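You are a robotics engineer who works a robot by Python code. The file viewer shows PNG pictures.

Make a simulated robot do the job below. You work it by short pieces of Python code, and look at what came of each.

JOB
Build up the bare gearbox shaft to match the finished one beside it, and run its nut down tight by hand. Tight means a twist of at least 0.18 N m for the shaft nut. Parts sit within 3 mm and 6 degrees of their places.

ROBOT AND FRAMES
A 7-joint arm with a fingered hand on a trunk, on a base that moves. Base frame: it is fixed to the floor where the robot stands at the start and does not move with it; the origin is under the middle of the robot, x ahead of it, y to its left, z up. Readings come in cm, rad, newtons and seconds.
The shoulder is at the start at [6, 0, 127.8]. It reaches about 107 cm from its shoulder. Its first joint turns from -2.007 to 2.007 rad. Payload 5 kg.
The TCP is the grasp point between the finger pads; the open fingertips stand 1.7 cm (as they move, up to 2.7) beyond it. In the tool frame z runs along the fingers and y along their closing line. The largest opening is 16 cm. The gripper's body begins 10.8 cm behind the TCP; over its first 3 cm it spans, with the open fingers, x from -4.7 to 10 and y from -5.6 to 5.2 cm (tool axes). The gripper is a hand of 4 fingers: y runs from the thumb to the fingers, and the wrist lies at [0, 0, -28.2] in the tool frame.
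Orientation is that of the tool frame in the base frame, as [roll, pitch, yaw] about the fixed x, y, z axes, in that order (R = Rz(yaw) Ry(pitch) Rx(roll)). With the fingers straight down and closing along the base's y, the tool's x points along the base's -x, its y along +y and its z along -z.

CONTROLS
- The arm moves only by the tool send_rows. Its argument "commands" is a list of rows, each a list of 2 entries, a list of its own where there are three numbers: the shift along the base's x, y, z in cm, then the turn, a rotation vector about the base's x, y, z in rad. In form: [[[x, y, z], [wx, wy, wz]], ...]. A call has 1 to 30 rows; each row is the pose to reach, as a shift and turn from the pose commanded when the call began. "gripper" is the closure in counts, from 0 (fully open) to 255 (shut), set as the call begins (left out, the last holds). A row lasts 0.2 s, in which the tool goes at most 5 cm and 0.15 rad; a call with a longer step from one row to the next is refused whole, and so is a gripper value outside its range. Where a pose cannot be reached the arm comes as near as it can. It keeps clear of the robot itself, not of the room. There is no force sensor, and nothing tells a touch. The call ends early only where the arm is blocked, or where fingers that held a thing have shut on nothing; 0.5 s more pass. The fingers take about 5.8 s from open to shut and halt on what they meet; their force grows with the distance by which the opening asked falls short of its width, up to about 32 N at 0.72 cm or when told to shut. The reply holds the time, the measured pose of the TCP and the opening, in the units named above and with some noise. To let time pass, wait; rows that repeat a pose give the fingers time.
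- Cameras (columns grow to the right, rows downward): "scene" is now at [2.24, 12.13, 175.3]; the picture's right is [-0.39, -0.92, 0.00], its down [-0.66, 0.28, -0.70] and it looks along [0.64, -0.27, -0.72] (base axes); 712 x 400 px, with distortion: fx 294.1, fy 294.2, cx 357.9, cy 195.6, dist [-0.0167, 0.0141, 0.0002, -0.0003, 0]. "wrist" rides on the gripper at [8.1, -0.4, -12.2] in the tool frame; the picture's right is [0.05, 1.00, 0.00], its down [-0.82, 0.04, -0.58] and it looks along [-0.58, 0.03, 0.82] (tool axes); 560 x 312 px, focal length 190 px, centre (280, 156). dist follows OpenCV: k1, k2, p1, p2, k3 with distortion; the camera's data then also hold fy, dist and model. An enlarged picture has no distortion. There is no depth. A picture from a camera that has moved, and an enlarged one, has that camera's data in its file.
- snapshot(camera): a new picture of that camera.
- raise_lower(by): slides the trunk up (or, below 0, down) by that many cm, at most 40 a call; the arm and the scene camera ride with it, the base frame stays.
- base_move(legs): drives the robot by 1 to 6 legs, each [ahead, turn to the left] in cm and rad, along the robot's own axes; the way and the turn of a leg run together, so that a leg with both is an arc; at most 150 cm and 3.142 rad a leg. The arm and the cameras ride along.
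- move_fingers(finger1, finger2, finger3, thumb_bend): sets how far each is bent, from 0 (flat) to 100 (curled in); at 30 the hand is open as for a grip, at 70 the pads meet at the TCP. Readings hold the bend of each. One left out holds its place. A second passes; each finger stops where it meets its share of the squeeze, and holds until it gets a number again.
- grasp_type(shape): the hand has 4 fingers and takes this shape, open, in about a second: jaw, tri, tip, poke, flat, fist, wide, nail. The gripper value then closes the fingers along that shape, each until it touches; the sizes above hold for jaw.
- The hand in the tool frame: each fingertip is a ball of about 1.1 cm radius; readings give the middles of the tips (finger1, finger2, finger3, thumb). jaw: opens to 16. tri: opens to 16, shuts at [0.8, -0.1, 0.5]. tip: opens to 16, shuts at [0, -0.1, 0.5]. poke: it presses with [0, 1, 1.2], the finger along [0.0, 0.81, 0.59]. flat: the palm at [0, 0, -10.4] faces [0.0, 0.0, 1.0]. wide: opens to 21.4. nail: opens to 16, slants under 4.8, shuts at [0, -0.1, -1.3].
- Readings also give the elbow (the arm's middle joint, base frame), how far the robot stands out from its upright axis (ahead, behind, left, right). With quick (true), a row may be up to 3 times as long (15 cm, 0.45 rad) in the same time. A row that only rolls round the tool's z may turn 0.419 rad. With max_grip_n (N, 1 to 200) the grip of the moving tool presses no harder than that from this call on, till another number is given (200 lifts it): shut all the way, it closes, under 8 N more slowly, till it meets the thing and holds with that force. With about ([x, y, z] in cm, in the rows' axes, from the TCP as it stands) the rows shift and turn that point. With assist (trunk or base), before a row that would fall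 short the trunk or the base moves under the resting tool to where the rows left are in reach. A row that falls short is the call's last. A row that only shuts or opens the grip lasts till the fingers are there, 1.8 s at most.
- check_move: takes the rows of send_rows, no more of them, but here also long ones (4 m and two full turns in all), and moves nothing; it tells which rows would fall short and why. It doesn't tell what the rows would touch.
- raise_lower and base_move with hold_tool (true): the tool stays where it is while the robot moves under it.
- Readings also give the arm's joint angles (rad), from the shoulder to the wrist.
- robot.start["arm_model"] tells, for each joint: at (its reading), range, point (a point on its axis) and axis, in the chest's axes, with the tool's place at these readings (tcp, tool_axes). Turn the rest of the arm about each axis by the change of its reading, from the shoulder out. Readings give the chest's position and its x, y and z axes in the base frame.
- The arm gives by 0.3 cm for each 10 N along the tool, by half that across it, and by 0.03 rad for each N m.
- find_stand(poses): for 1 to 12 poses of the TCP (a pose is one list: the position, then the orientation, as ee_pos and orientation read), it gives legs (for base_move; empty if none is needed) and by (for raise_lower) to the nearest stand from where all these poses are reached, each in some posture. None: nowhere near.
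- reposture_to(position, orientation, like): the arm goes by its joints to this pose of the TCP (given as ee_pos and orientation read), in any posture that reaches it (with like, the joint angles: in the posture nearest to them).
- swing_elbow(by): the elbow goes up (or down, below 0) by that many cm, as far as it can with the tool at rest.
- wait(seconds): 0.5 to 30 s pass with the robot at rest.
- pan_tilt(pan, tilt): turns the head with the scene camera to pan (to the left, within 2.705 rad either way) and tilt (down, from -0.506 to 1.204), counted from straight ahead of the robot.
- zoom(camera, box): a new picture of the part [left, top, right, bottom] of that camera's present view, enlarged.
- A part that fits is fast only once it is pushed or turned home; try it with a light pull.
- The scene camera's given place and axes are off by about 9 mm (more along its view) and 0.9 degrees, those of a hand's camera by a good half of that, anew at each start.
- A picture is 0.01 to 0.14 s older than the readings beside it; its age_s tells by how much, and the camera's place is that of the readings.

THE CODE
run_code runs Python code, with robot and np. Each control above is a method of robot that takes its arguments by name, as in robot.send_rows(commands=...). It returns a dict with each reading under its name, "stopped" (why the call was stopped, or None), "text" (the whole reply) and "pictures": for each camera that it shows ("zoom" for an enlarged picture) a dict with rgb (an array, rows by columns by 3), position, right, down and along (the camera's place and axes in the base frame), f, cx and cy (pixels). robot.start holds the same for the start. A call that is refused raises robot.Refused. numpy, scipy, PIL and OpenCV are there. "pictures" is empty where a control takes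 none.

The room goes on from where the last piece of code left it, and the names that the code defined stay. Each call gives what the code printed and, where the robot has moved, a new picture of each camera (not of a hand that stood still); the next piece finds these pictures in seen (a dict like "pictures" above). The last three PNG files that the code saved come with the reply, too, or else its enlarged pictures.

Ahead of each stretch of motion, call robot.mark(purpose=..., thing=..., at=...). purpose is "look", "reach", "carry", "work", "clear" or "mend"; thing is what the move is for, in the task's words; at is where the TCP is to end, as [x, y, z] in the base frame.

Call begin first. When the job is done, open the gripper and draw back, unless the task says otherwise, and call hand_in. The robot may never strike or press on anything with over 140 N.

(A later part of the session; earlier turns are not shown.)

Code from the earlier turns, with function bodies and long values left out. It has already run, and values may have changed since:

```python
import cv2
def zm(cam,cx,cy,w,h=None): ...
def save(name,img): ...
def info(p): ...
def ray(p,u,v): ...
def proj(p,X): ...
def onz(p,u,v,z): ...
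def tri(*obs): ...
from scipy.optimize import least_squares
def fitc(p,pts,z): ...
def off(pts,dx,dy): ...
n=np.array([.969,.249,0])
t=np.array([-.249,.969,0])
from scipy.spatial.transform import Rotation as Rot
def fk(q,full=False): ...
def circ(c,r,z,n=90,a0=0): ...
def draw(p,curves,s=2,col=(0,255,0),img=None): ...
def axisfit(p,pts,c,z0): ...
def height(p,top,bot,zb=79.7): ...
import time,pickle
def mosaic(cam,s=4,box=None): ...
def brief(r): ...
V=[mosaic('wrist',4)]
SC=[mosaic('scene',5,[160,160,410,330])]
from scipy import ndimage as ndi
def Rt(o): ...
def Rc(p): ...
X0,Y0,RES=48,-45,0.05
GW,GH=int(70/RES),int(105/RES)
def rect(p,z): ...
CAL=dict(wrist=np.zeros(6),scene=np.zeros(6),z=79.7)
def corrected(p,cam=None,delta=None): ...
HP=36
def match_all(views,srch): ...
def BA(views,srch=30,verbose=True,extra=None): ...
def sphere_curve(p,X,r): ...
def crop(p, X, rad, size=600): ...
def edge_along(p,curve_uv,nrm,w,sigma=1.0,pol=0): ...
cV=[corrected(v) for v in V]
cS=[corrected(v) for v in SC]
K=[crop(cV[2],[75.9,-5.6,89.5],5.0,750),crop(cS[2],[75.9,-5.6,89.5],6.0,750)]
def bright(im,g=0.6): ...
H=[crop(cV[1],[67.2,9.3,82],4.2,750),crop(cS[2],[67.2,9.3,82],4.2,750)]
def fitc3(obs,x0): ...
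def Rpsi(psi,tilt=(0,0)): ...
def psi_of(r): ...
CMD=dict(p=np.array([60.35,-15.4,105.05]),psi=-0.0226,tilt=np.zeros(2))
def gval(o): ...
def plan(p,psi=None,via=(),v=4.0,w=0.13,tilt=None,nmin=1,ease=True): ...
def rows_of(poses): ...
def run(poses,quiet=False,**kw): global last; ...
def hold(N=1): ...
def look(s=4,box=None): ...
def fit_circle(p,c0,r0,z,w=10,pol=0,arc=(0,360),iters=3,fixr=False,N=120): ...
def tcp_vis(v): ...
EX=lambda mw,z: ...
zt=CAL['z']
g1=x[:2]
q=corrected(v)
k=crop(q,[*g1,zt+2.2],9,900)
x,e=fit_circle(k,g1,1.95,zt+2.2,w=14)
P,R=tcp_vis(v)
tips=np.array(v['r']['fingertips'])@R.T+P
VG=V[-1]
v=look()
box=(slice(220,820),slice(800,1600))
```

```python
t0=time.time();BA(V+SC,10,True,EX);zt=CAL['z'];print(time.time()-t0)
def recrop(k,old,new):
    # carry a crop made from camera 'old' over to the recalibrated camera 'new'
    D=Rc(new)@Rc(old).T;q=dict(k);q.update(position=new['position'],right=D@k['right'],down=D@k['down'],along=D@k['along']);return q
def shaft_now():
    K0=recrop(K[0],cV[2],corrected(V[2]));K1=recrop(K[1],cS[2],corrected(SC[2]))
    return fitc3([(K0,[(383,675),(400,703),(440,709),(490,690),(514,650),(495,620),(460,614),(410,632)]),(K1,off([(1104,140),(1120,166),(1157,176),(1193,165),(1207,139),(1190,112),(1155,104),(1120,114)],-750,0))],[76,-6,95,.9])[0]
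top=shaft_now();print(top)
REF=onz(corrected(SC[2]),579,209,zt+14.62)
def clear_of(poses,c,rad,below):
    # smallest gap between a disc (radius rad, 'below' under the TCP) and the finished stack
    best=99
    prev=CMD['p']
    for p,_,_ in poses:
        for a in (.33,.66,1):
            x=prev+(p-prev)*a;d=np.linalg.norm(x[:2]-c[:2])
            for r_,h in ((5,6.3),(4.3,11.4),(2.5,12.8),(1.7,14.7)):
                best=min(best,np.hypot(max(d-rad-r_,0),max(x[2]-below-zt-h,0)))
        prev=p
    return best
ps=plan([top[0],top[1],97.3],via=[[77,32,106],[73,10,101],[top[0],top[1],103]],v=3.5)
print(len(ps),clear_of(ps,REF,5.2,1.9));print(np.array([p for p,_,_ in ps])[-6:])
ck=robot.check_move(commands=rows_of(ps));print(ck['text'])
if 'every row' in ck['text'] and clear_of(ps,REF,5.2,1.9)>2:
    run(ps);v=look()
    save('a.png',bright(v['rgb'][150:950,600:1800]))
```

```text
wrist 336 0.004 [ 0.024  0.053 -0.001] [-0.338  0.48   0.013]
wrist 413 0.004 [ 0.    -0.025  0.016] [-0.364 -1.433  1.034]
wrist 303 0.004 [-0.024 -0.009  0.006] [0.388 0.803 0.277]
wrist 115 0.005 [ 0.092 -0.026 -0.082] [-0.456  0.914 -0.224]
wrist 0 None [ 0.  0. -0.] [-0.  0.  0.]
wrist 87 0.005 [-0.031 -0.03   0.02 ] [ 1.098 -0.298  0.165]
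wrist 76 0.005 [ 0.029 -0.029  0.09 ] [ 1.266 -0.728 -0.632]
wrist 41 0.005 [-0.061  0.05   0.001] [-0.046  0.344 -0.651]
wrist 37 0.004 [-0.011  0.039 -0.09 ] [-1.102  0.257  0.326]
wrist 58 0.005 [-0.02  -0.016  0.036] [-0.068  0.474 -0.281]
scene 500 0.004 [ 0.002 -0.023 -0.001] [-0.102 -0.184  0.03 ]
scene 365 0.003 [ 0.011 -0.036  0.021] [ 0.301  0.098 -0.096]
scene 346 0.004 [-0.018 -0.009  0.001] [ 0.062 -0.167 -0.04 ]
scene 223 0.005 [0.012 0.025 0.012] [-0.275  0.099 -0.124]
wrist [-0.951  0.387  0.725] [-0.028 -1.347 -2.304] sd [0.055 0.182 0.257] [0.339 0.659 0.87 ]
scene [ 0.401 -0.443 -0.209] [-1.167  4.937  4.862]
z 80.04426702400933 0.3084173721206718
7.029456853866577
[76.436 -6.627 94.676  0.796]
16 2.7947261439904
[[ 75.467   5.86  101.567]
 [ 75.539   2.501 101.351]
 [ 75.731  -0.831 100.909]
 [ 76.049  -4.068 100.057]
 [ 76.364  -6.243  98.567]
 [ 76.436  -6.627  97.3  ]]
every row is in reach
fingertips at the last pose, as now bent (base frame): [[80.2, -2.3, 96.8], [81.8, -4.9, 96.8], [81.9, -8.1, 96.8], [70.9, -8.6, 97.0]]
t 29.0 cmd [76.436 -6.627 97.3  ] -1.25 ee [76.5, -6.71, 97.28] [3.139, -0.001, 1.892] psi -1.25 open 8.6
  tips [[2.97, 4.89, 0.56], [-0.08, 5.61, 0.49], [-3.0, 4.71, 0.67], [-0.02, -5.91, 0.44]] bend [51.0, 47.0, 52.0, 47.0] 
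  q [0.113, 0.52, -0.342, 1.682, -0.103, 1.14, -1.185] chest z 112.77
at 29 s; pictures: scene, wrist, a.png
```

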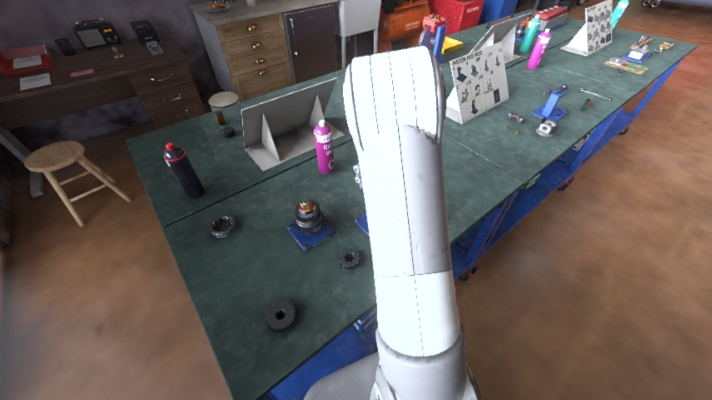

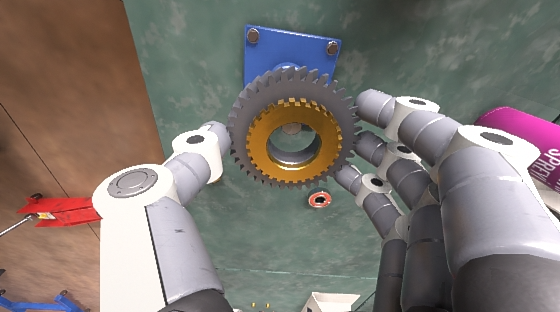

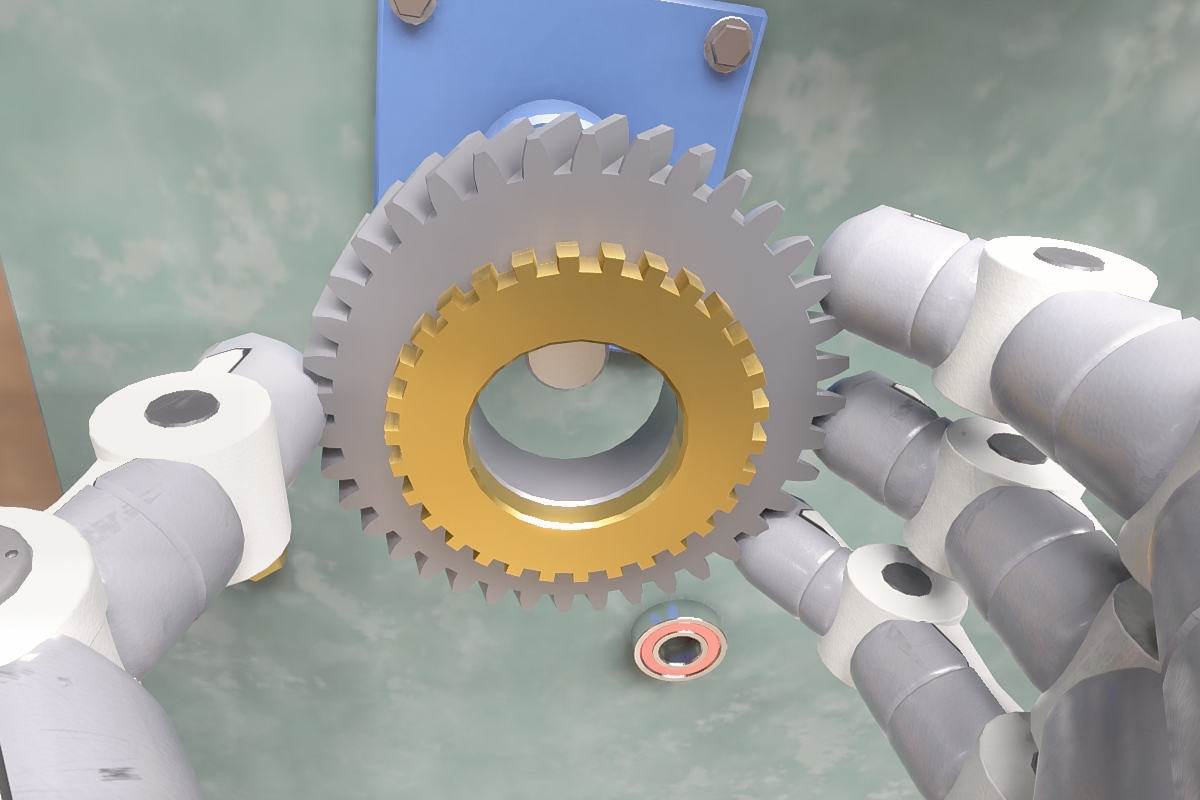

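```python
BA(V+SC,8,False,EX);zt=CAL['z'];top=shaft_now();print(top,V[-1]['delta'])
def to_cam(v,X,isdir=False):
    q=corrected(v);return Rc(q).T@(np.asarray(X,float)-(0 if isdir else q['position']))
def from_cam(v,X,isdir=False):
    q=corrected(v);return Rc(q)@X+(0 if isdir else q['position'])
q=corrected(VG)
k=crop(q,[*g1,zt+1.5],3,800)
# azimuth of the far side from the camera
az=np.degrees(np.arctan2(*(g1-q['position'][:2])[::-1]))
xb,e=fit_circle(k,g1,1.93,zt+0.1,w=25,arc=(az-60,az+60));print('bottom',xb,e)
xb,e=fit_circle(k,xb,1.95,zt+0.1,w=10,arc=(az-60,az+60),fixr=True);print('bottom',xb,e)
xt,e=fit_circle(k,xb,2.05,zt+2.3,w=8,arc=(az+110,az+250));print('top near',xt,e)
im1=draw(k,[circ(xb,1.95,zt+.1),circ(xb,1.95,zt+2.2),circ(xb,2.05,zt+2.3)],s=1)
Gc=to_cam(VG,[xb[0],xb[1],zt]);Gn=to_cam(VG,[0,0,1],True)
v=V[-1];q=corrected(v)
print('gear bottom centre',from_cam(v,Gc),from_cam(v,Gn,True),'tcp',tcp_vis(v)[0])
k=crop(q,top[:3],2.5,800)
x,e=fit_circle(k,top,.8,top[2],w=12,arc=(az-85,az+85));print('tip',x,e)
save('a.png',np.hstack([bright(im1),draw(k,[circ(top,.8,top[2]),circ(top,.9,top[2]-.1)],s=1)]))
```

```text
wrist [-0.95   0.396  0.733] [-0.026 -1.484 -2.145] sd [0.047 0.18  0.255] [0.322 0.596 0.779]
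scene [ 0.405 -0.451 -0.187] [-1.177  4.855  4.86 ]
z 80.05111978936408 0.30835126683389763
[76.444 -6.626 94.68   0.796] [-0.01  -0.02  -0.026  0.     0.    -0.002]
bottom [82.228 27.914  1.908] 0.0040257442401883115
bottom [82.204 27.957  1.95 ] 0.006758446806028662
top near [82.195 27.994  2.009] 0.00995565320898184
gear bottom centre [76.479 -6.698 95.475] [ 0.002 -0.001  1.   ] tcp [76.661 -6.646 97.278]
tip [76.462 -6.61   0.808] 0.0020284485366625638
at 29 s; pictures: a.png
```

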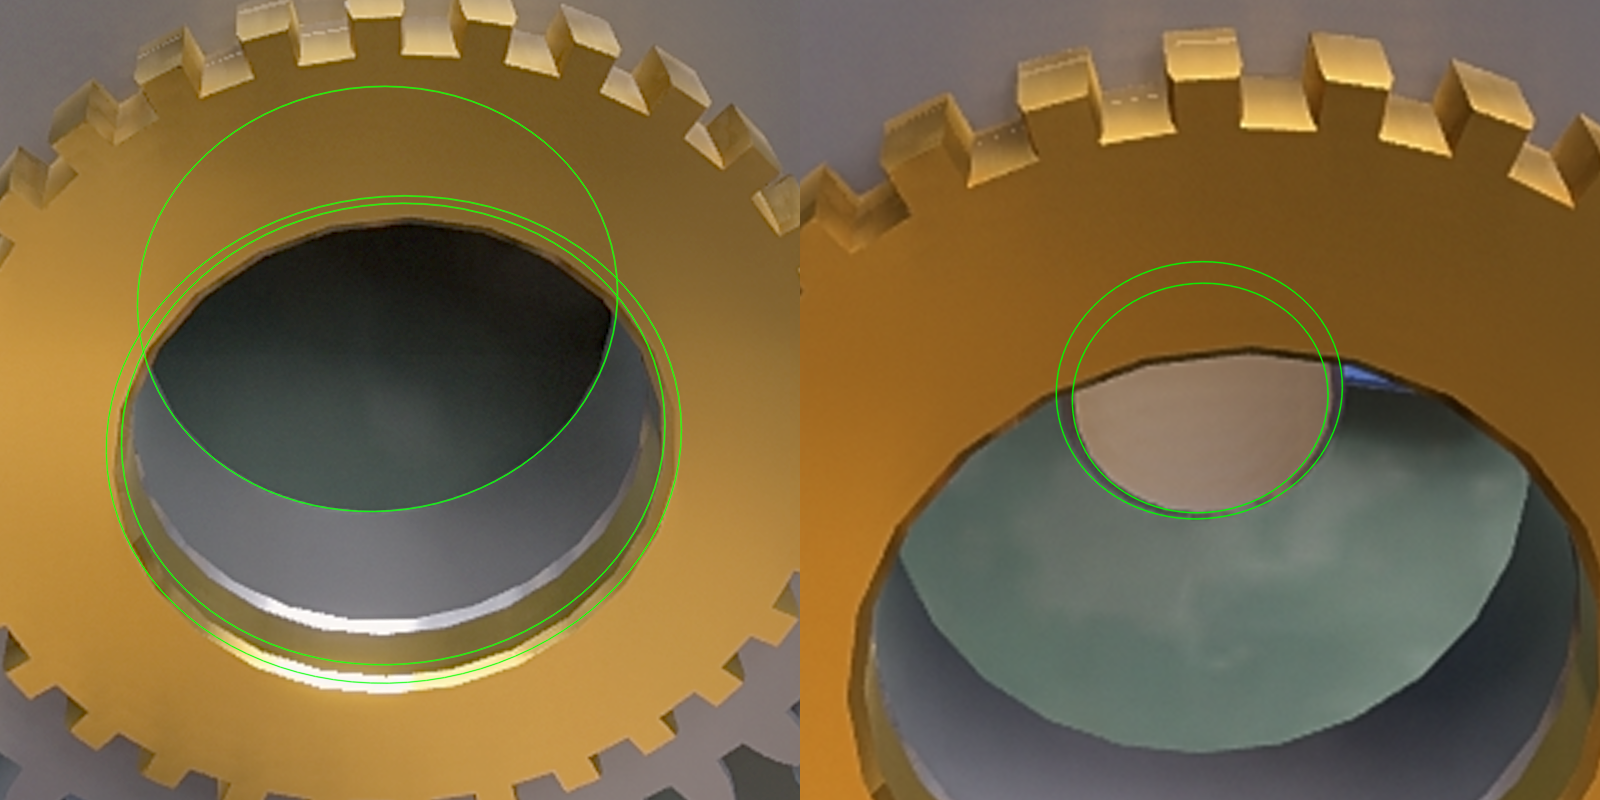

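```python
Gc=to_cam(VG,[82.222,27.925,zt])
d=np.array([76.453,-6.618])-from_cam(v,Gc)[:2];print(d)
p1=CMD['p']+[d[0],d[1],0];p1[2]=89.3
run(plan(p1,via=[[p1[0],p1[1],95]],v=1.8))
v=look()
def locate(v,srch=8):
    # pose of one view against the fixed bench map
    q=corrected(v);g,m,_=rect(q,CAL['z']);m=cv2.erode(m,np.ones((2*HP+1,2*HP+1),np.uint8),borderValue=0)
    A_=[];B_=[]
    for gy in range(HP+srch+1,GH-HP-srch-1,36):
        for gx in range(HP+srch+1,GW-HP-srch-1,36):
            if not(m[gy,gx] and MAPM[gy,gx]): continue
            P0=np.array([X0+gx*RES,Y0+gy*RES,CAL['z']])
            if P0@n<55.5 or P0@n>113 or P0@t>31: continue
            cc=cv2.matchTemplate(g[gy-HP-srch:gy+HP+srch+1,gx-HP-srch:gx+HP+srch+1],MAP[gy-HP:gy+HP+1,gx-HP:gx+HP+1],cv2.TM_CCOEFF_NORMED);_,mx,_,(a,b)=cv2.minMaxLoc(cc)
            if mx<0.62 or a in(0,2*srch) or b in(0,2*srch): continue
            da=.5*(cc[b,a-1]-cc[b,a+1])/(cc[b,a-1]-2*mx+cc[b,a+1]);db=.5*(cc[b-1,a]-cc[b+1,a])/(cc[b-1,a]-2*mx+cc[b+1,a])
            A_.append(P0[:2]);B_.append(proj(q,P0+np.array([a+da-srch,b+db-srch,0])*RES))
    if len(A_)<6: print('few matches',len(A_));return
    A_=np.array(A_);B_=np.array(B_);dc=np.c_[(B_[:,0]-v['cx'])/v['f'],(B_[:,1]-v['cy'])/v['f'],np.ones(len(B_))]
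    def res(d,full=False):
        q=corrected(v,delta=d);D=dc@Rc(q).T;e=(q['position'][:2]+D[:,:2]*((CAL['z']-q['position'][2])/D[:,2])[:,None]-A_).ravel()
        if full: return e
        e=e/.02;return np.r_[np.sign(e)*np.sqrt(np.log1p(e*e)+1e-18),d/np.array([.1]*3+[.002]*3)]
    s=least_squares(res,v.get('delta',np.zeros(6)),x_scale='jac');v['delta']=s.x
    print('locate',len(A_),round(np.median(np.abs(res(s.x,True))),4),s.x[:3],s.x[3:]*1000)
def make_map(views):
    global MAP,MAPM
    acc=np.zeros((GH,GW),np.float32);w=np.zeros((GH,GW),np.float32)
    for v in views:
        g,m,_=rect(corrected(v),CAL['z']);m=cv2.erode(m,np.ones((15,15),np.uint8));acc+=np.clip(g,-.1,.1)*m;w+=m
    MAP=(acc/np.maximum(w,1)).astype(np.float32);MAPM=cv2.erode((w>0).astype(np.uint8),np.ones((2*HP+1,2*HP+1),np.uint8),borderValue=0)
make_map(V[:3]+SC)
locate(v);q=corrected(v)
print('gear bottom centre',from_cam(v,Gc),from_cam(v,Gn,True),'tcp',tcp_vis(v)[0])
k=crop(q,top[:3],2.0,700)
x,e=fit_circle(k,top,.8,top[2],w=16);print('tip',x,e)
save('a.png',v['rgb'][150:1150,600:1800])
```

```text
[-0.044  0.112]
t 31.4 cmd [76.392 -6.515 89.3  ] -1.25 ee [76.45, -6.56, 89.46] [3.138, 0.001, 1.892] psi -1.25 open 8.6
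  tips [[2.97, 4.89, 0.56], [-0.08, 5.61, 0.49], [-3.0, 4.71, 0.67], [-0.02, -5.91, 0.44]] bend [51.0, 47.0, 52.0, 47.0] 
  q [0.141, 0.628, -0.302, 1.733, -0.005, 0.949, -1.154] chest z 112.76
locate 211 0.0083 [-0.06   0.011 -0.087] [0.367 1.043 0.17 ]
gear bottom centre [76.468 -6.566 87.637] [0.001 0.    1.   ] tcp [76.631 -6.48  89.442]
tip [76.451 -6.601  0.805] 0.0028013919262261933
at 31 s; pictures: scene, wrist, a.png
```

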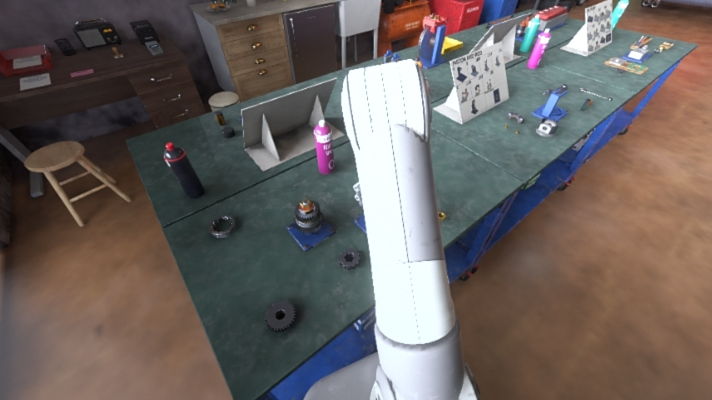

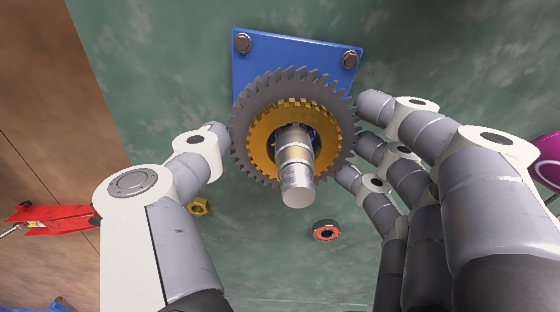

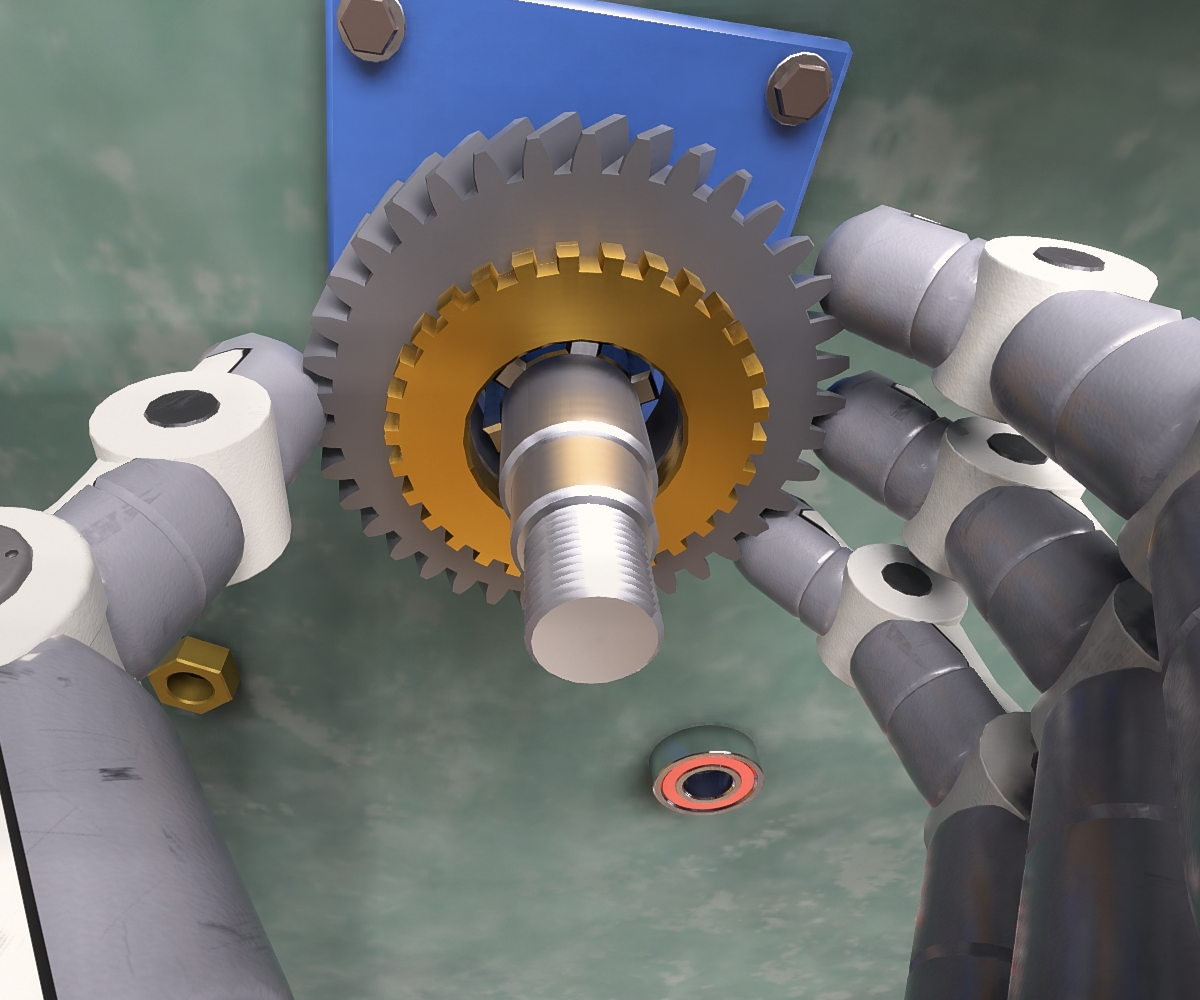

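```python
p1=CMD['p']+[-.015,-.035,0];p1[2]=86.3
run(plan(p1,via=[[p1[0],p1[1],89]],v=0.6))
v=look();locate(v);q=corrected(v)
print('gear bottom centre',from_cam(v,Gc),from_cam(v,Gn,True),'tcp',tcp_vis(v)[0])
save('a.png',v['rgb'][150:1150,600:1800])
```

```text
t 33.0 cmd [76.377 -6.55  86.3  ] -1.25 ee [76.47, -6.64, 86.63] [3.138, 0.001, 1.892] psi -1.25 open 8.6
  tips [[2.97, 4.89, 0.56], [-0.08, 5.61, 0.49], [-3.0, 4.71, 0.67], [-0.02, -5.91, 0.44]] bend [51.0, 47.0, 52.0, 47.0] 
  q [0.155, 0.675, -0.284, 1.742, 0.028, 0.883, -1.147] chest z 112.77
locate 144 0.0095 [0.066 0.079 0.041] [0.607 1.008 2.182]
gear bottom centre [76.427 -6.591 84.667] [0.001 0.    1.   ] tcp [76.593 -6.506 86.471]
at 33 s; pictures: scene, wrist, a.png
```

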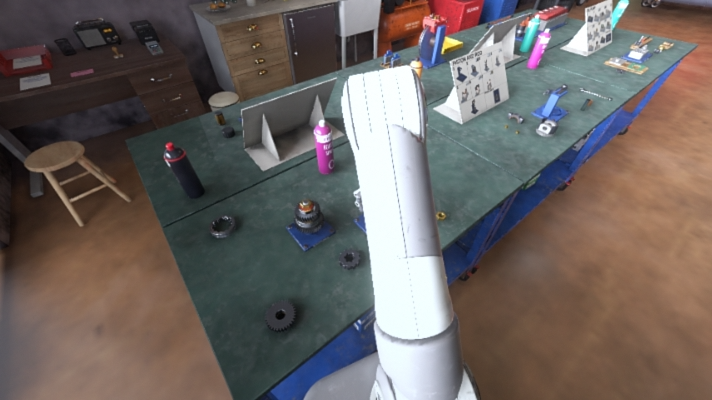

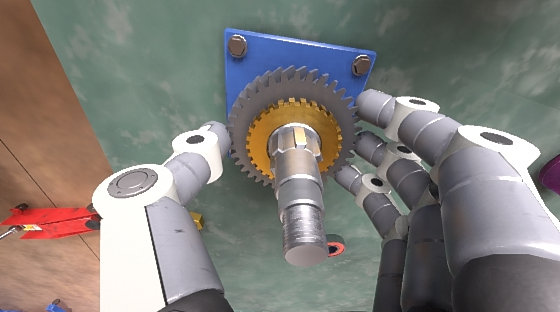

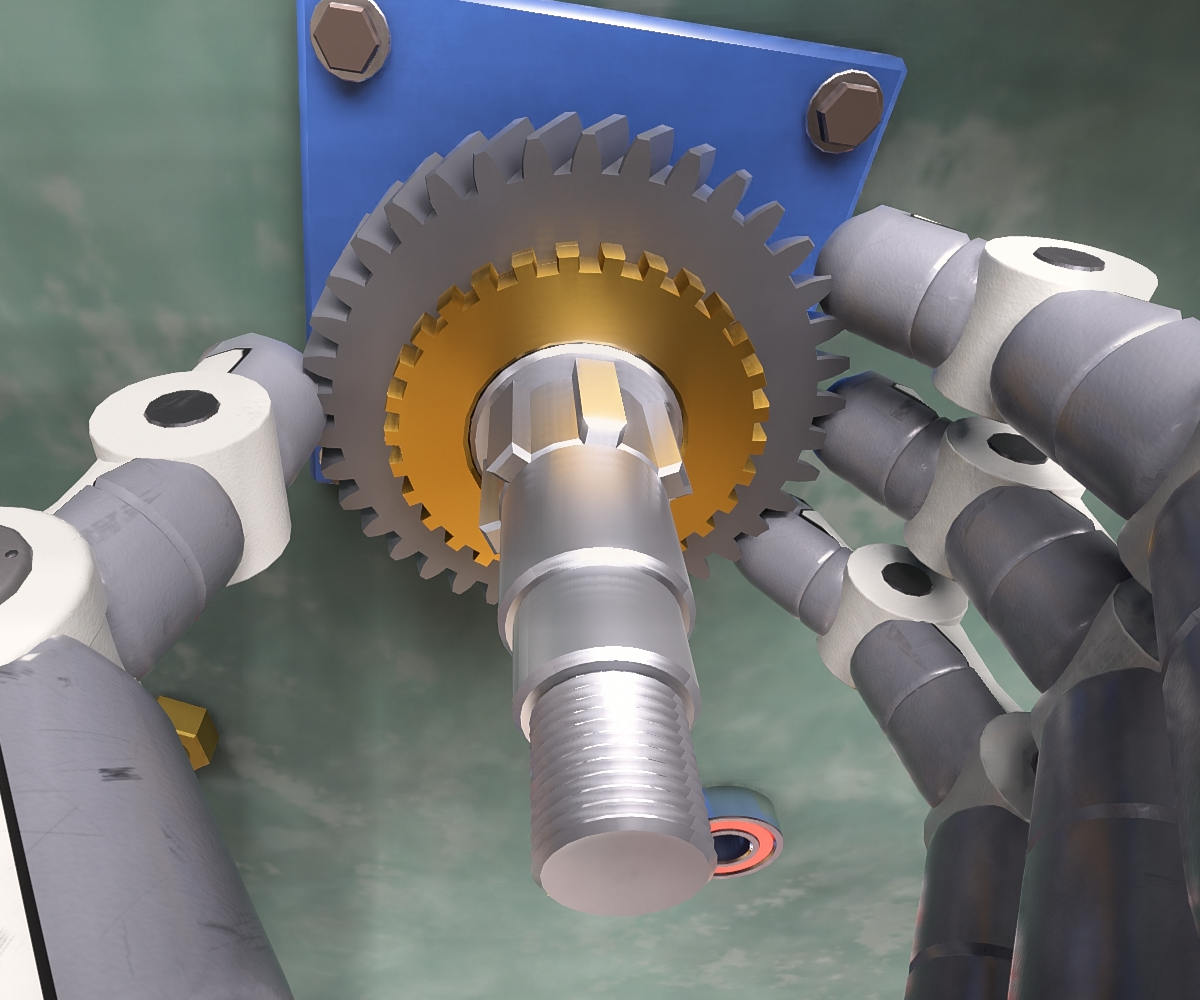

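```python
SHAFT=np.array([76.45,-6.605])
k=crop(q,top[:3],2.0,700);x,e=fit_circle(k,top,.8,top[2],w=16);print('tip',x,e)
for uv,z in [((581,418),88.95),((627,418),88.95),((576,361),87.05),((617,361),87.05),((485,467),88.95),((513,443),88.95)]:
    d=onz(q,uv[0]+600,uv[1]+150,z)[:2]-SHAFT;print(uv,np.linalg.norm(d),np.degrees(np.arctan2(d[1],d[0]))%360)
H0=recrop(H[0],cV[1],corrected(V[1]));H1=recrop(H[1],cS[2],corrected(SC[2]))
hub,e=fitc3([(H0,[(412,151),(527,225),(505,378),(375,449),(255,377),(277,226)]),(H1,off([(1096,305),(1252,308),(1322,432),(1235,543),(1070,535),(1002,417)],-750,0))],[67,9,82,1.8]);print('hub',hub,e)
robot.mark(purpose='clear',thing='large gear',at=[76.4,-6.5,86.4])
run(hold(1),gripper=gval(12.0))
if last['opening']>10.5:
    robot.mark(purpose='reach',thing='splined hub',at=[hub[0],hub[1],81.95])
    ps=plan([hub[0],hub[1],87.0],np.radians(-73),via=[[76.4,-6.5,94],[70,6,93]],v=3.5)
    print(np.array([p for p,_,_ in ps]))
    run(ps);v=look();locate(v)
    save('a.png',bright(v['rgb'][150:950,600:1800]))
```

```text
tip [76.441 -6.572  0.801] 0.0027089375922194625
(581, 418) 1.6635955117667571 115.32370837561201
(627, 418) 1.7497101043243193 93.0517563922052
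(576, 361) 1.612857356509356 113.89285758274157
(617, 361) 1.7230593113814094 90.75301321931211
(485, 467) 1.7180088588398668 173.82198397590483
(513, 443) 1.6472705912508316 153.20650148794005
hub [66.908  8.389 82.086  1.765] 0.053022869417666874
t 34.5 cmd [76.377 -6.55  86.3  ] -1.25 ee [76.48, -6.64, 86.62] [3.138, 0.001, 1.892] psi -1.25 open 11.96
  tips [[3.03, 6.95, 0.68], [0.01, 7.05, 0.73], [-3.01, 7.12, 0.7], [-0.05, -7.18, 0.35]] bend [40.0, 40.0, 40.0, 40.0] 
  q [0.155, 0.677, -0.284, 1.738, 0.028, 0.883, -1.147] chest z 112.77
[[76.305 -6.393 87.673]
 [75.65  -5.115 90.   ]
 [74.185 -2.393 91.497]
 [72.483  0.604 91.766]
 [70.709  3.518 91.178]
 [68.92   6.144 89.811]
 [67.54   7.812 88.09 ]
 [66.908  8.389 87.   ]]
t 37.3 cmd [66.908  8.389 87.   ] -1.274 ee [66.9, 8.28, 87.12] [3.139, 0.002, 1.864] psi -1.278 open 12.01
  tips [[3.03, 6.95, 0.68], [0.01, 7.05, 0.73], [-3.01, 7.12, 0.7], [-0.05, -7.18, 0.35]] bend [40.0, 40.0, 40.0, 40.0] 
  q [-0.133, 0.424, -0.304, 2.182, 0.066, 0.651, -0.827] chest z 112.79
locate 84 0.007 [-0.043 -0.047 -0.107] [1.964 0.179 1.182]
at 37 s; pictures: scene, wrist, a.png
```

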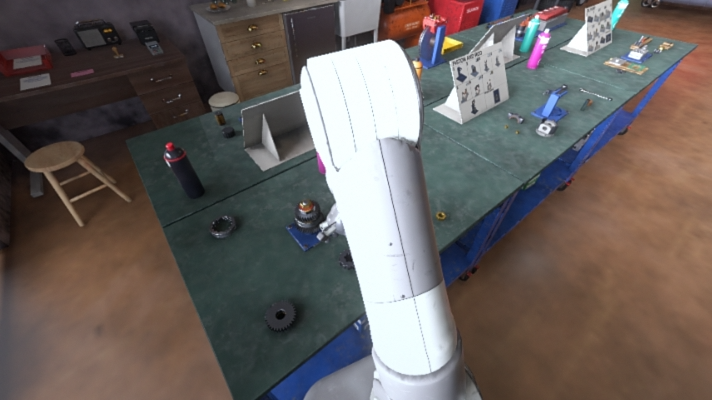

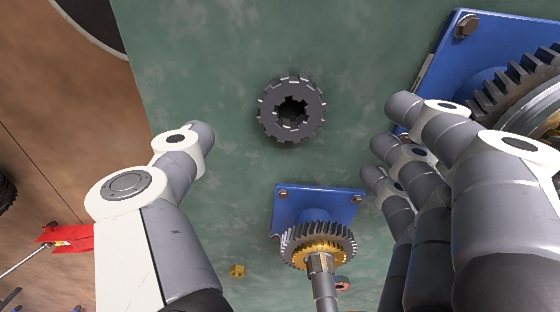

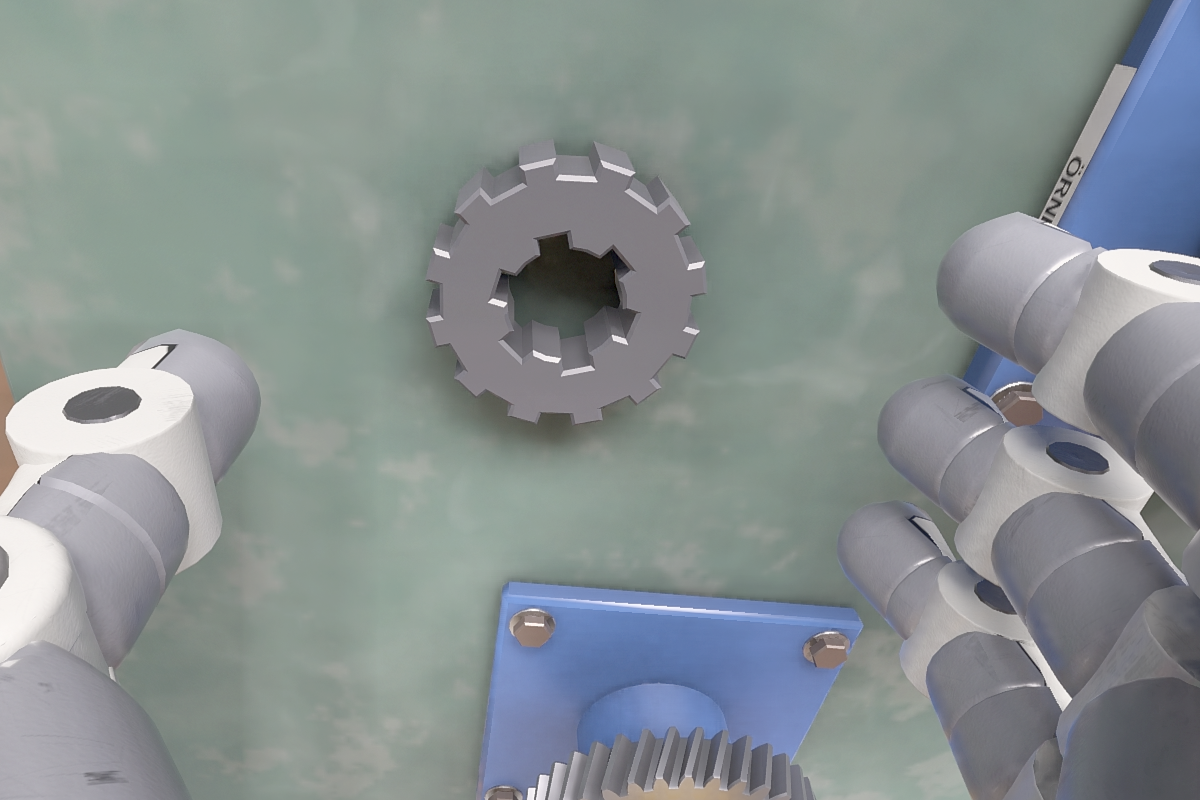

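```python
VSPL=V[-2]
def topview(q,c,z,half,size=900):
    s=2*half/size;u,v_=np.meshgrid(np.arange(size)+.5,np.arange(size)+.5)
    G=np.stack([c[0]+(u-size/2)*s,c[1]-(v_-size/2)*s,np.full(u.shape,z)],-1)
    uv=(proj(q,G)-.5).astype(np.float32)
    return cv2.remap(q['rgb'],uv[...,0],uv[...,1],cv2.INTER_CUBIC)
def rot2(a): return np.array([[np.cos(a),-np.sin(a)],[np.sin(a),np.cos(a)]])
def toothed(N,r0,r1,w):
    pts=[]
    for i in range(N):
        a=np.arcsin(w/2/r0);loc=[(r0*np.cos(a),-w/2),(r1,-w/2),(r1,w/2),(r0*np.cos(a),w/2)]
        loc+=[(r0*np.cos(b),r0*np.sin(b)) for b in np.linspace(a,2*np.pi/N-a,5)[1:-1]]
        pts+=[rot2(2*np.pi*i/N)@np.array(p) for p in loc]
    return np.array(pts+[pts[0]])
def place(o,c,th,z): return np.c_[o@rot2(np.radians(th)).T+np.asarray(c)[:2],np.full(len(o),z)]
q=corrected(V[-1])
pts=[(553,232),(624,257),(633,328),(578,374),(510,350),(495,283)]
x,e=fitc(q,off(pts,600,150),zt+2.0);print(x,e,tcp_vis(V[-1])[0])
run(plan([x[0],x[1]+.08,81.88],v=1.6),gripper=gval(9.0))
v=look();locate(v);q=corrected(v);print(tcp_vis(v)[0])
hubc=x[:2]
k=crop(q,[*hubc,zt+2],4.2,900)
save('a.png',draw(dict(k,rgb=bright(k['rgb'])),[place(toothed(6,1.4,1.8,.85),hubc,2,zt+2),place(toothed(12,2.9,3.25,.7),hubc,2,zt+2)],s=1))
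```

```text
[66.933  8.412  1.77 ] 0.05609466810704844 [67.054  8.309 87.11 ]
t 38.8 cmd [66.933  8.492 81.88 ] -1.274 ee [66.91, 8.34, 82.07] [3.139, 0.002, 1.864] psi -1.278 open 8.79
  tips [[2.94, 5.48, 0.59], [0.01, 5.4, 0.75], [-3.02, 5.4, 0.71], [0.07, -5.55, 0.55]] bend [48.0, 48.0, 48.0, 48.0] 
  q [-0.082, 0.543, -0.243, 2.18, 0.161, 0.515, -0.838] chest z 112.75
locate 32 0.0085 [-0.024 -0.03  -0.037] [-0.113  0.039 -0.61 ]
[67.083  8.441 81.976]
at 39 s; pictures: scene, wrist, a.png
```

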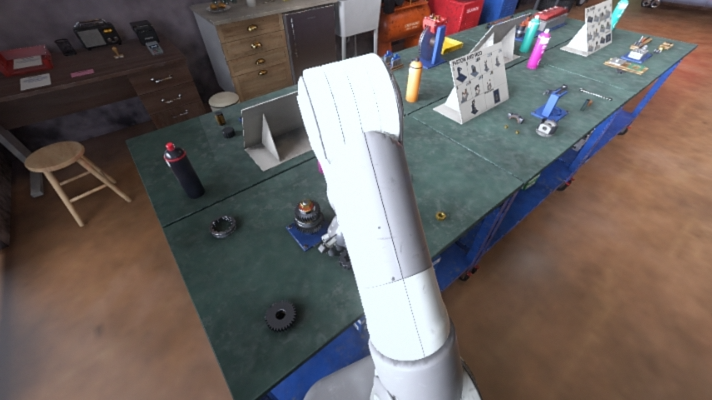

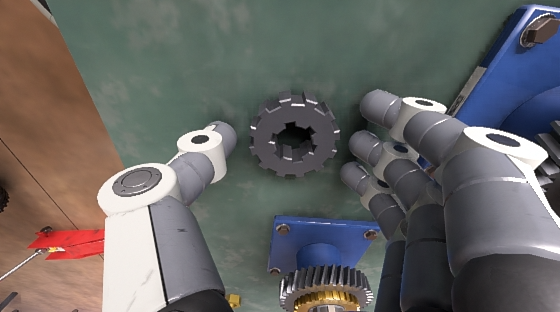

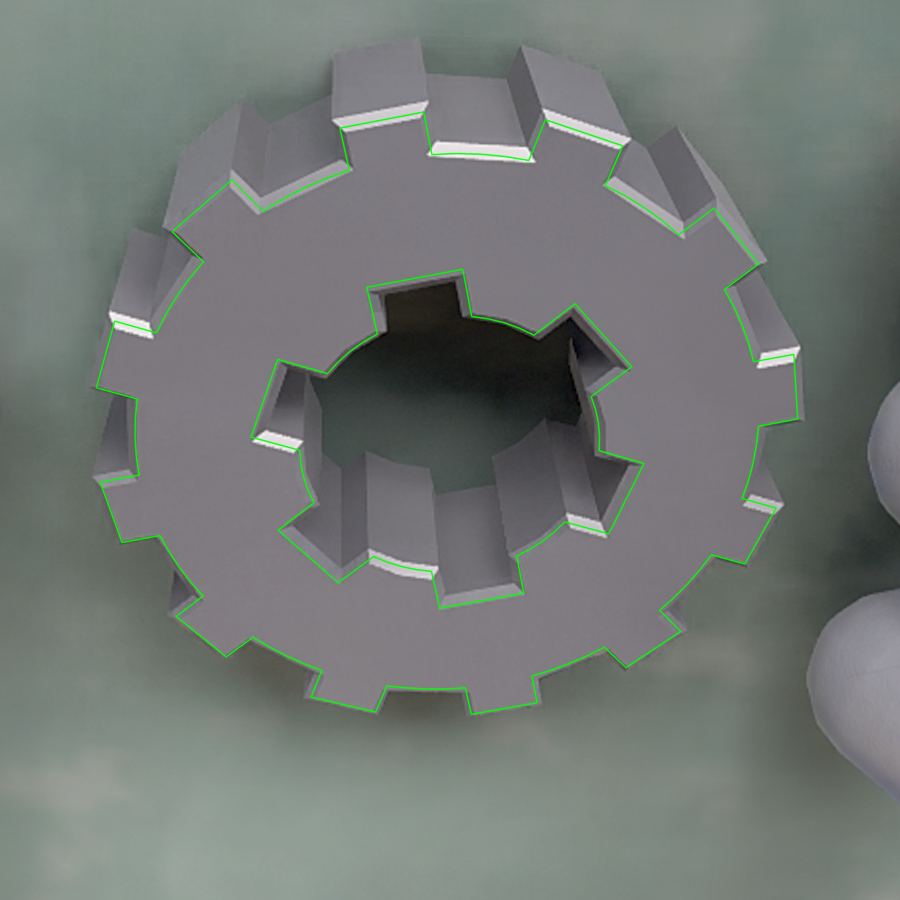

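```python
HUBO=[toothed(6,1.4,1.8,.85),toothed(12,2.9,3.25,.7)]
run(hold(1),gripper=255,max_grip_n=20)
v=look();locate(v);q=corrected(v);print(tcp_vis(v)[0]);VH=v
k=crop(q,[*hubc,zt+2],4.2,900)
save('a.png',draw(dict(k,rgb=bright(k['rgb'])),[place(o,hubc,2,zt+2) for o in HUBO],s=1))
def spl_curves(c,th,z0,z1,r=1.68,w=.64):
    out=[]
    for i in range(6):
        Rr=rot2(np.radians(th+60*i));a=Rr@[r,-w/2]+c;b=Rr@[r,w/2]+c
        out.append(np.array([[*a,z0],[*a,z1],[*b,z1],[*b,z0],[*a,z0]]))
    return out
k=crop(corrected(VSPL),[*SHAFT,88.2],2.4,800)
im1=draw(k,spl_curves(np.array([76.441,-6.58]),43.4,87.05,88.97)[:4]+[circ([76.441,-6.58],1.88,86.97),circ([76.441,-6.58],1.29,91.37),circ([76.441,-6.58],1.09,92.77)],s=1)
k=crop(corrected(V[2]),[*SHAFT,88.2],2.4,800)
im2=draw(k,spl_curves(SHAFT,43.4,87.05,88.97)[1:5],s=1)
save('b.png',np.hstack([im1,im2]))
```

```text
t 41.4 cmd [66.933  8.492 81.88 ] -1.274 ee [66.96, 8.42, 81.92] [3.139, 0.002, 1.864] psi -1.278 open 5.24
  tips [[2.98, 2.83, 0.61], [-0.04, 3.96, 0.56], [-3.03, 2.64, 0.59], [-0.03, -4.32, 0.42]] bend [61.0, 56.0, 62.0, 54.0] 
  q [-0.08, 0.545, -0.241, 2.18, 0.162, 0.513, -0.838] chest z 112.74
locate 23 0.0062 [-0.018  0.138  0.086] [1.066 0.717 0.33 ]
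[67.103  8.435 81.887]
at 41 s; pictures: scene, wrist, a.png, b.png
```

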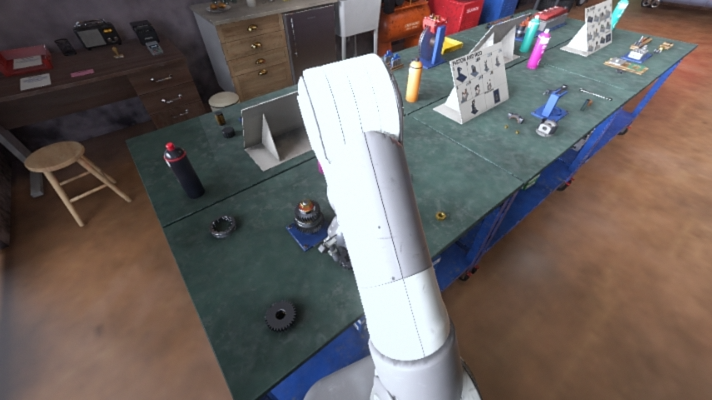

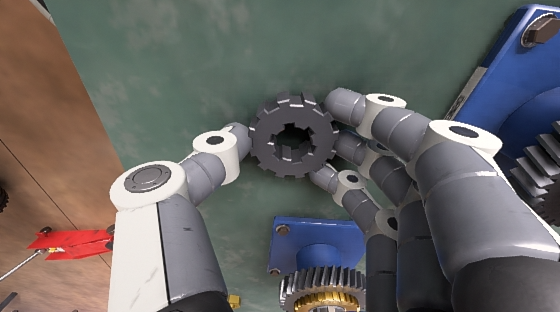

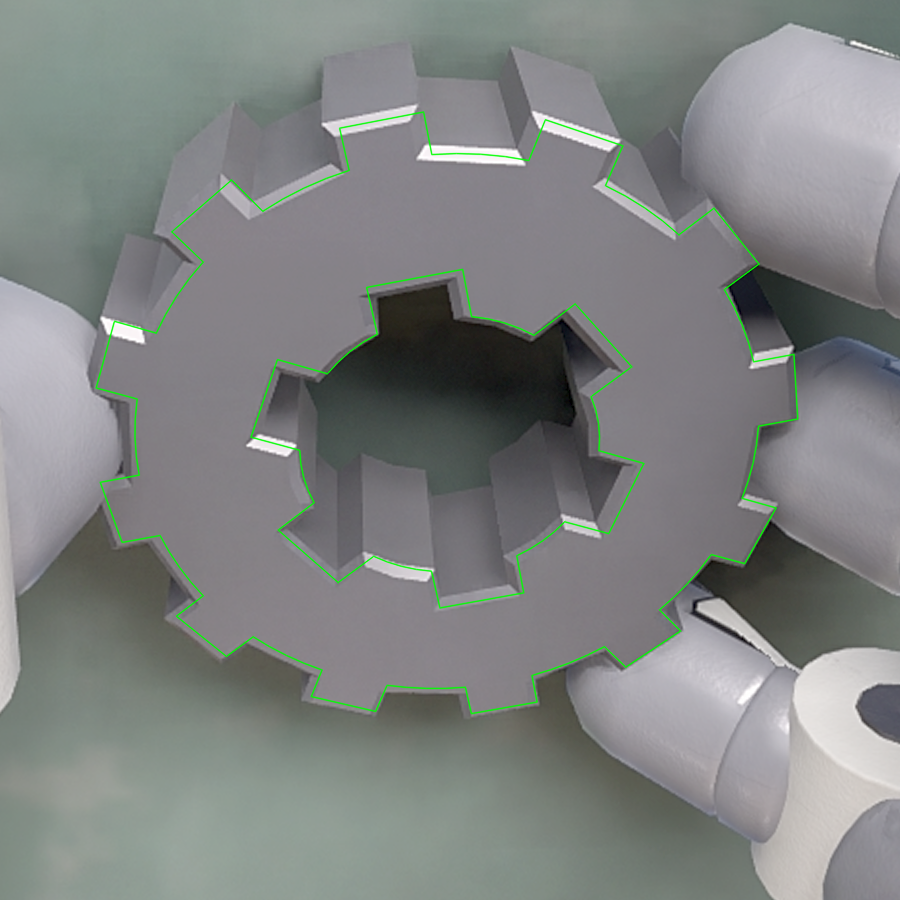

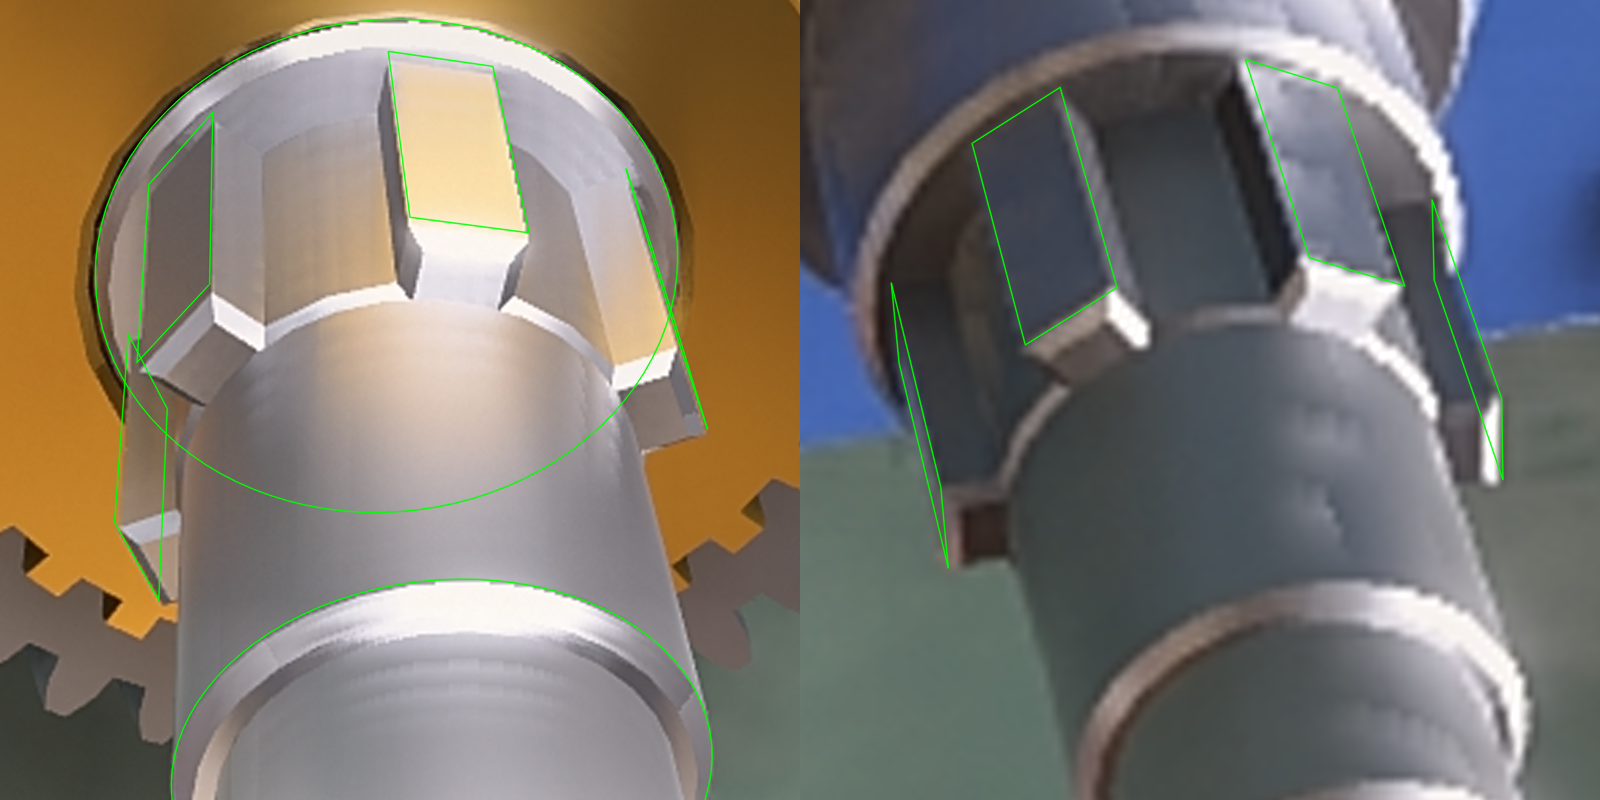

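```python
def outline_samples(outs,signs,step=0.12,trim=0.1):
    P=[];Nn=[]
    for o,sg in zip(outs,signs):
        for a,b in zip(o[:-1],o[1:]):
            L=np.linalg.norm(b-a);d=(b-a)/L
            ss=np.arange(trim,L-trim+1e-6,step) if L>2.5*trim else [L/2]
            for s in ss: P.append(a+d*s);Nn.append(sg*np.array([d[1],-d[0]]))
    return np.c_[P,np.zeros(len(P))],np.c_[Nn,np.zeros(len(P))]
def first_edge(im,uv,nn,w,thr):
    s=np.arange(-w,w+.01,.5);P=uv[:,None,:]+s[None,:,None]*nn[:,None,:]-.5
    prof=np.stack([ndi.map_coordinates(im[...,k],[P[...,1],P[...,0]],order=1,mode='nearest') for k in range(3)],-1)
    g=np.linalg.norm(ndi.gaussian_filter1d(prof,1.2,axis=1,order=1,mode='nearest'),axis=2)
    out=np.full(len(uv),np.nan)
    for j in range(len(uv)):
        i=np.where((g[j,1:-1]>thr)&(g[j,1:-1]>=g[j,:-2])&(g[j,1:-1]>=g[j,2:])&(g[j,1:-1]>.3*g[j].max()))[0]
        if len(i):
            i=i[0]+1;out[j]=s[i]+.25*(g[j,i-1]-g[j,i+1])/min(g[j,i-1]-2*g[j,i]+g[j,i+1],-1e-9)
    return out
def fit_outline(v,outs,signs,C,R,dof=(0,1,5),ws=(7,4,3),thr=1.2):
    q=corrected(v);im=cv2.GaussianBlur(q['rgb'].astype(np.float32),(0,0),.7);P,Nn=outline_samples(outs,signs);C=np.array(C,float);dof=list(dof)
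    for w in ws:
        uv=proj(q,C+P@R.T);tg=proj(q,C+(P+.01*np.cross([0,0,1],Nn))@R.T)-uv;nn=np.c_[tg[:,1],-tg[:,0]];nn/=np.linalg.norm(nn,axis=1)[:,None]
        nn*=np.sign(np.sum(nn*(proj(q,C+(P+.01*Nn)@R.T)-uv),1))[:,None]
        d=first_edge(im,uv,nn,w,thr);ok=~np.isnan(d)
        def ap(x):
            y=np.zeros(6);y[dof]=x[:len(dof)];return C+y[:3],Rot.from_rotvec(y[3:]).as_matrix()@R
        def res(x):
            c_,r_=ap(x);return (np.sum((proj(q,c_+(P+x[-1]*Nn)@r_.T)-uv)*nn,1)-d)[ok]
        s=least_squares(res,np.zeros(len(dof)+1),loss='cauchy',f_scale=.8,x_scale='jac');C,R=ap(s.x)
    print('fit',ok.sum(),'/',len(ok),'med px',round(np.median(np.abs(s.fun)),2),'grow',round(s.x[-1],3),'C',C,'axis',R[:,2],'ang',round(np.degrees(np.arctan2(R[1,0],R[0,0])),2))
    return C,R
def Rz(d): return Rot.from_euler('z',d,degrees=True).as_matrix()
def in_cam(v,C,R): return to_cam(v,C),Rc(corrected(v)).T@R
def in_world(v,h): return from_cam(v,h[0]),Rc(corrected(v))@h[1]
def show_fit(v,outs,C,R,rad,extra=(),size=900,g=.6):
    k=crop(corrected(v),C,rad,size);return draw(dict(k,rgb=bright(k['rgb'],g)),[C+np.c_[o,np.zeros(len(o))]@R.T for o in outs]+list(extra),s=1)
C,R=fit_outline(VH,HUBO,[-1,1],[*hubc,zt+2],Rz(2))
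fit_outline(VH,HUBO,[-1,1],C,R,dof=range(6))
HH=in_cam(VH,C,R)
dth=43.4-60-np.degrees(np.arctan2(R[1,0],R[0,0]))
o_=rot2(np.radians(dth))@(C[:2]-CMD['p'][:2])
tg=SHAFT-o_;print(dth,tg)
robot.mark(purpose='carry',thing='splined hub',at=[tg[0],tg[1],88.9])
p0=CMD['p']
ps=plan([*tg,97.3],CMD['psi']+np.radians(dth),via=[[p0[0],p0[1],96],[69,5,101],[*tg,103]],v=3.0)
print(np.array([p for p,_,_ in ps]))
run(ps);v=look();locate(v)
C,R=in_world(v,HH);print('rigid',C,R[:,2])
C,R=fit_outline(v,HUBO,[-1,1],C,R,dof=range(6))
save('a.png',show_fit(v,HUBO,C,R,5,[circ(SHAFT,.8,94.68)]))
```

```text
fit 242 / 252 med px 0.74 grow -0.004 C [66.915  8.331 82.051] axis [0. 0. 1.] ang 2.76
fit 244 / 252 med px 0.42 grow 0.004 C [66.918  8.317 82.027] axis [-0.005 -0.002  1.   ] ang 3.18
-19.359158401926408 [76.521 -6.46 ]
[[ 66.938   8.483  83.   ]
 [ 66.986   8.404  85.237]
 [ 67.14    8.15   88.019]
 [ 67.447   7.652  90.755]
 [ 67.967   6.819  93.373]
 [ 68.751   5.574  95.747]
 [ 69.81    3.908  97.723]
 [ 71.091   1.907  99.19 ]
 [ 72.522  -0.313 100.103]
 [ 74.031  -2.642 100.408]
 [ 75.52   -4.93   99.875]
 [ 76.399  -6.275  98.389]
 [ 76.521  -6.46   97.3  ]]
t 44.5 cmd [76.521 -6.46  97.3  ] -1.612 ee [76.68, -6.7, 97.35] [-3.141, 0.0, 1.529] psi -1.613 open 5.21
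  tips [[2.98, 2.83, 0.61], [0.01, 3.92, 0.58], [-3.03, 2.64, 0.59], [-0.03, -4.32, 0.42]] bend [61.0, 56.0, 63.0, 54.0] 
  q [0.024, 0.541, -0.459, 1.676, -0.04, 1.159, -0.876] chest z 112.75
locate 182 0.0071 [-0.054 -0.031 -0.   ] [ 0.004  1.597 -0.541]
rigid [76.659 -6.65  97.63 ] [ 0.005 -0.     1.   ]
fit 250 / 252 med px 0.5 grow 0.001 C [76.643 -6.667 97.583] axis [0.003 0.005 1.   ] ang -17.28
at 44 s; pictures: scene, wrist, a.png
```

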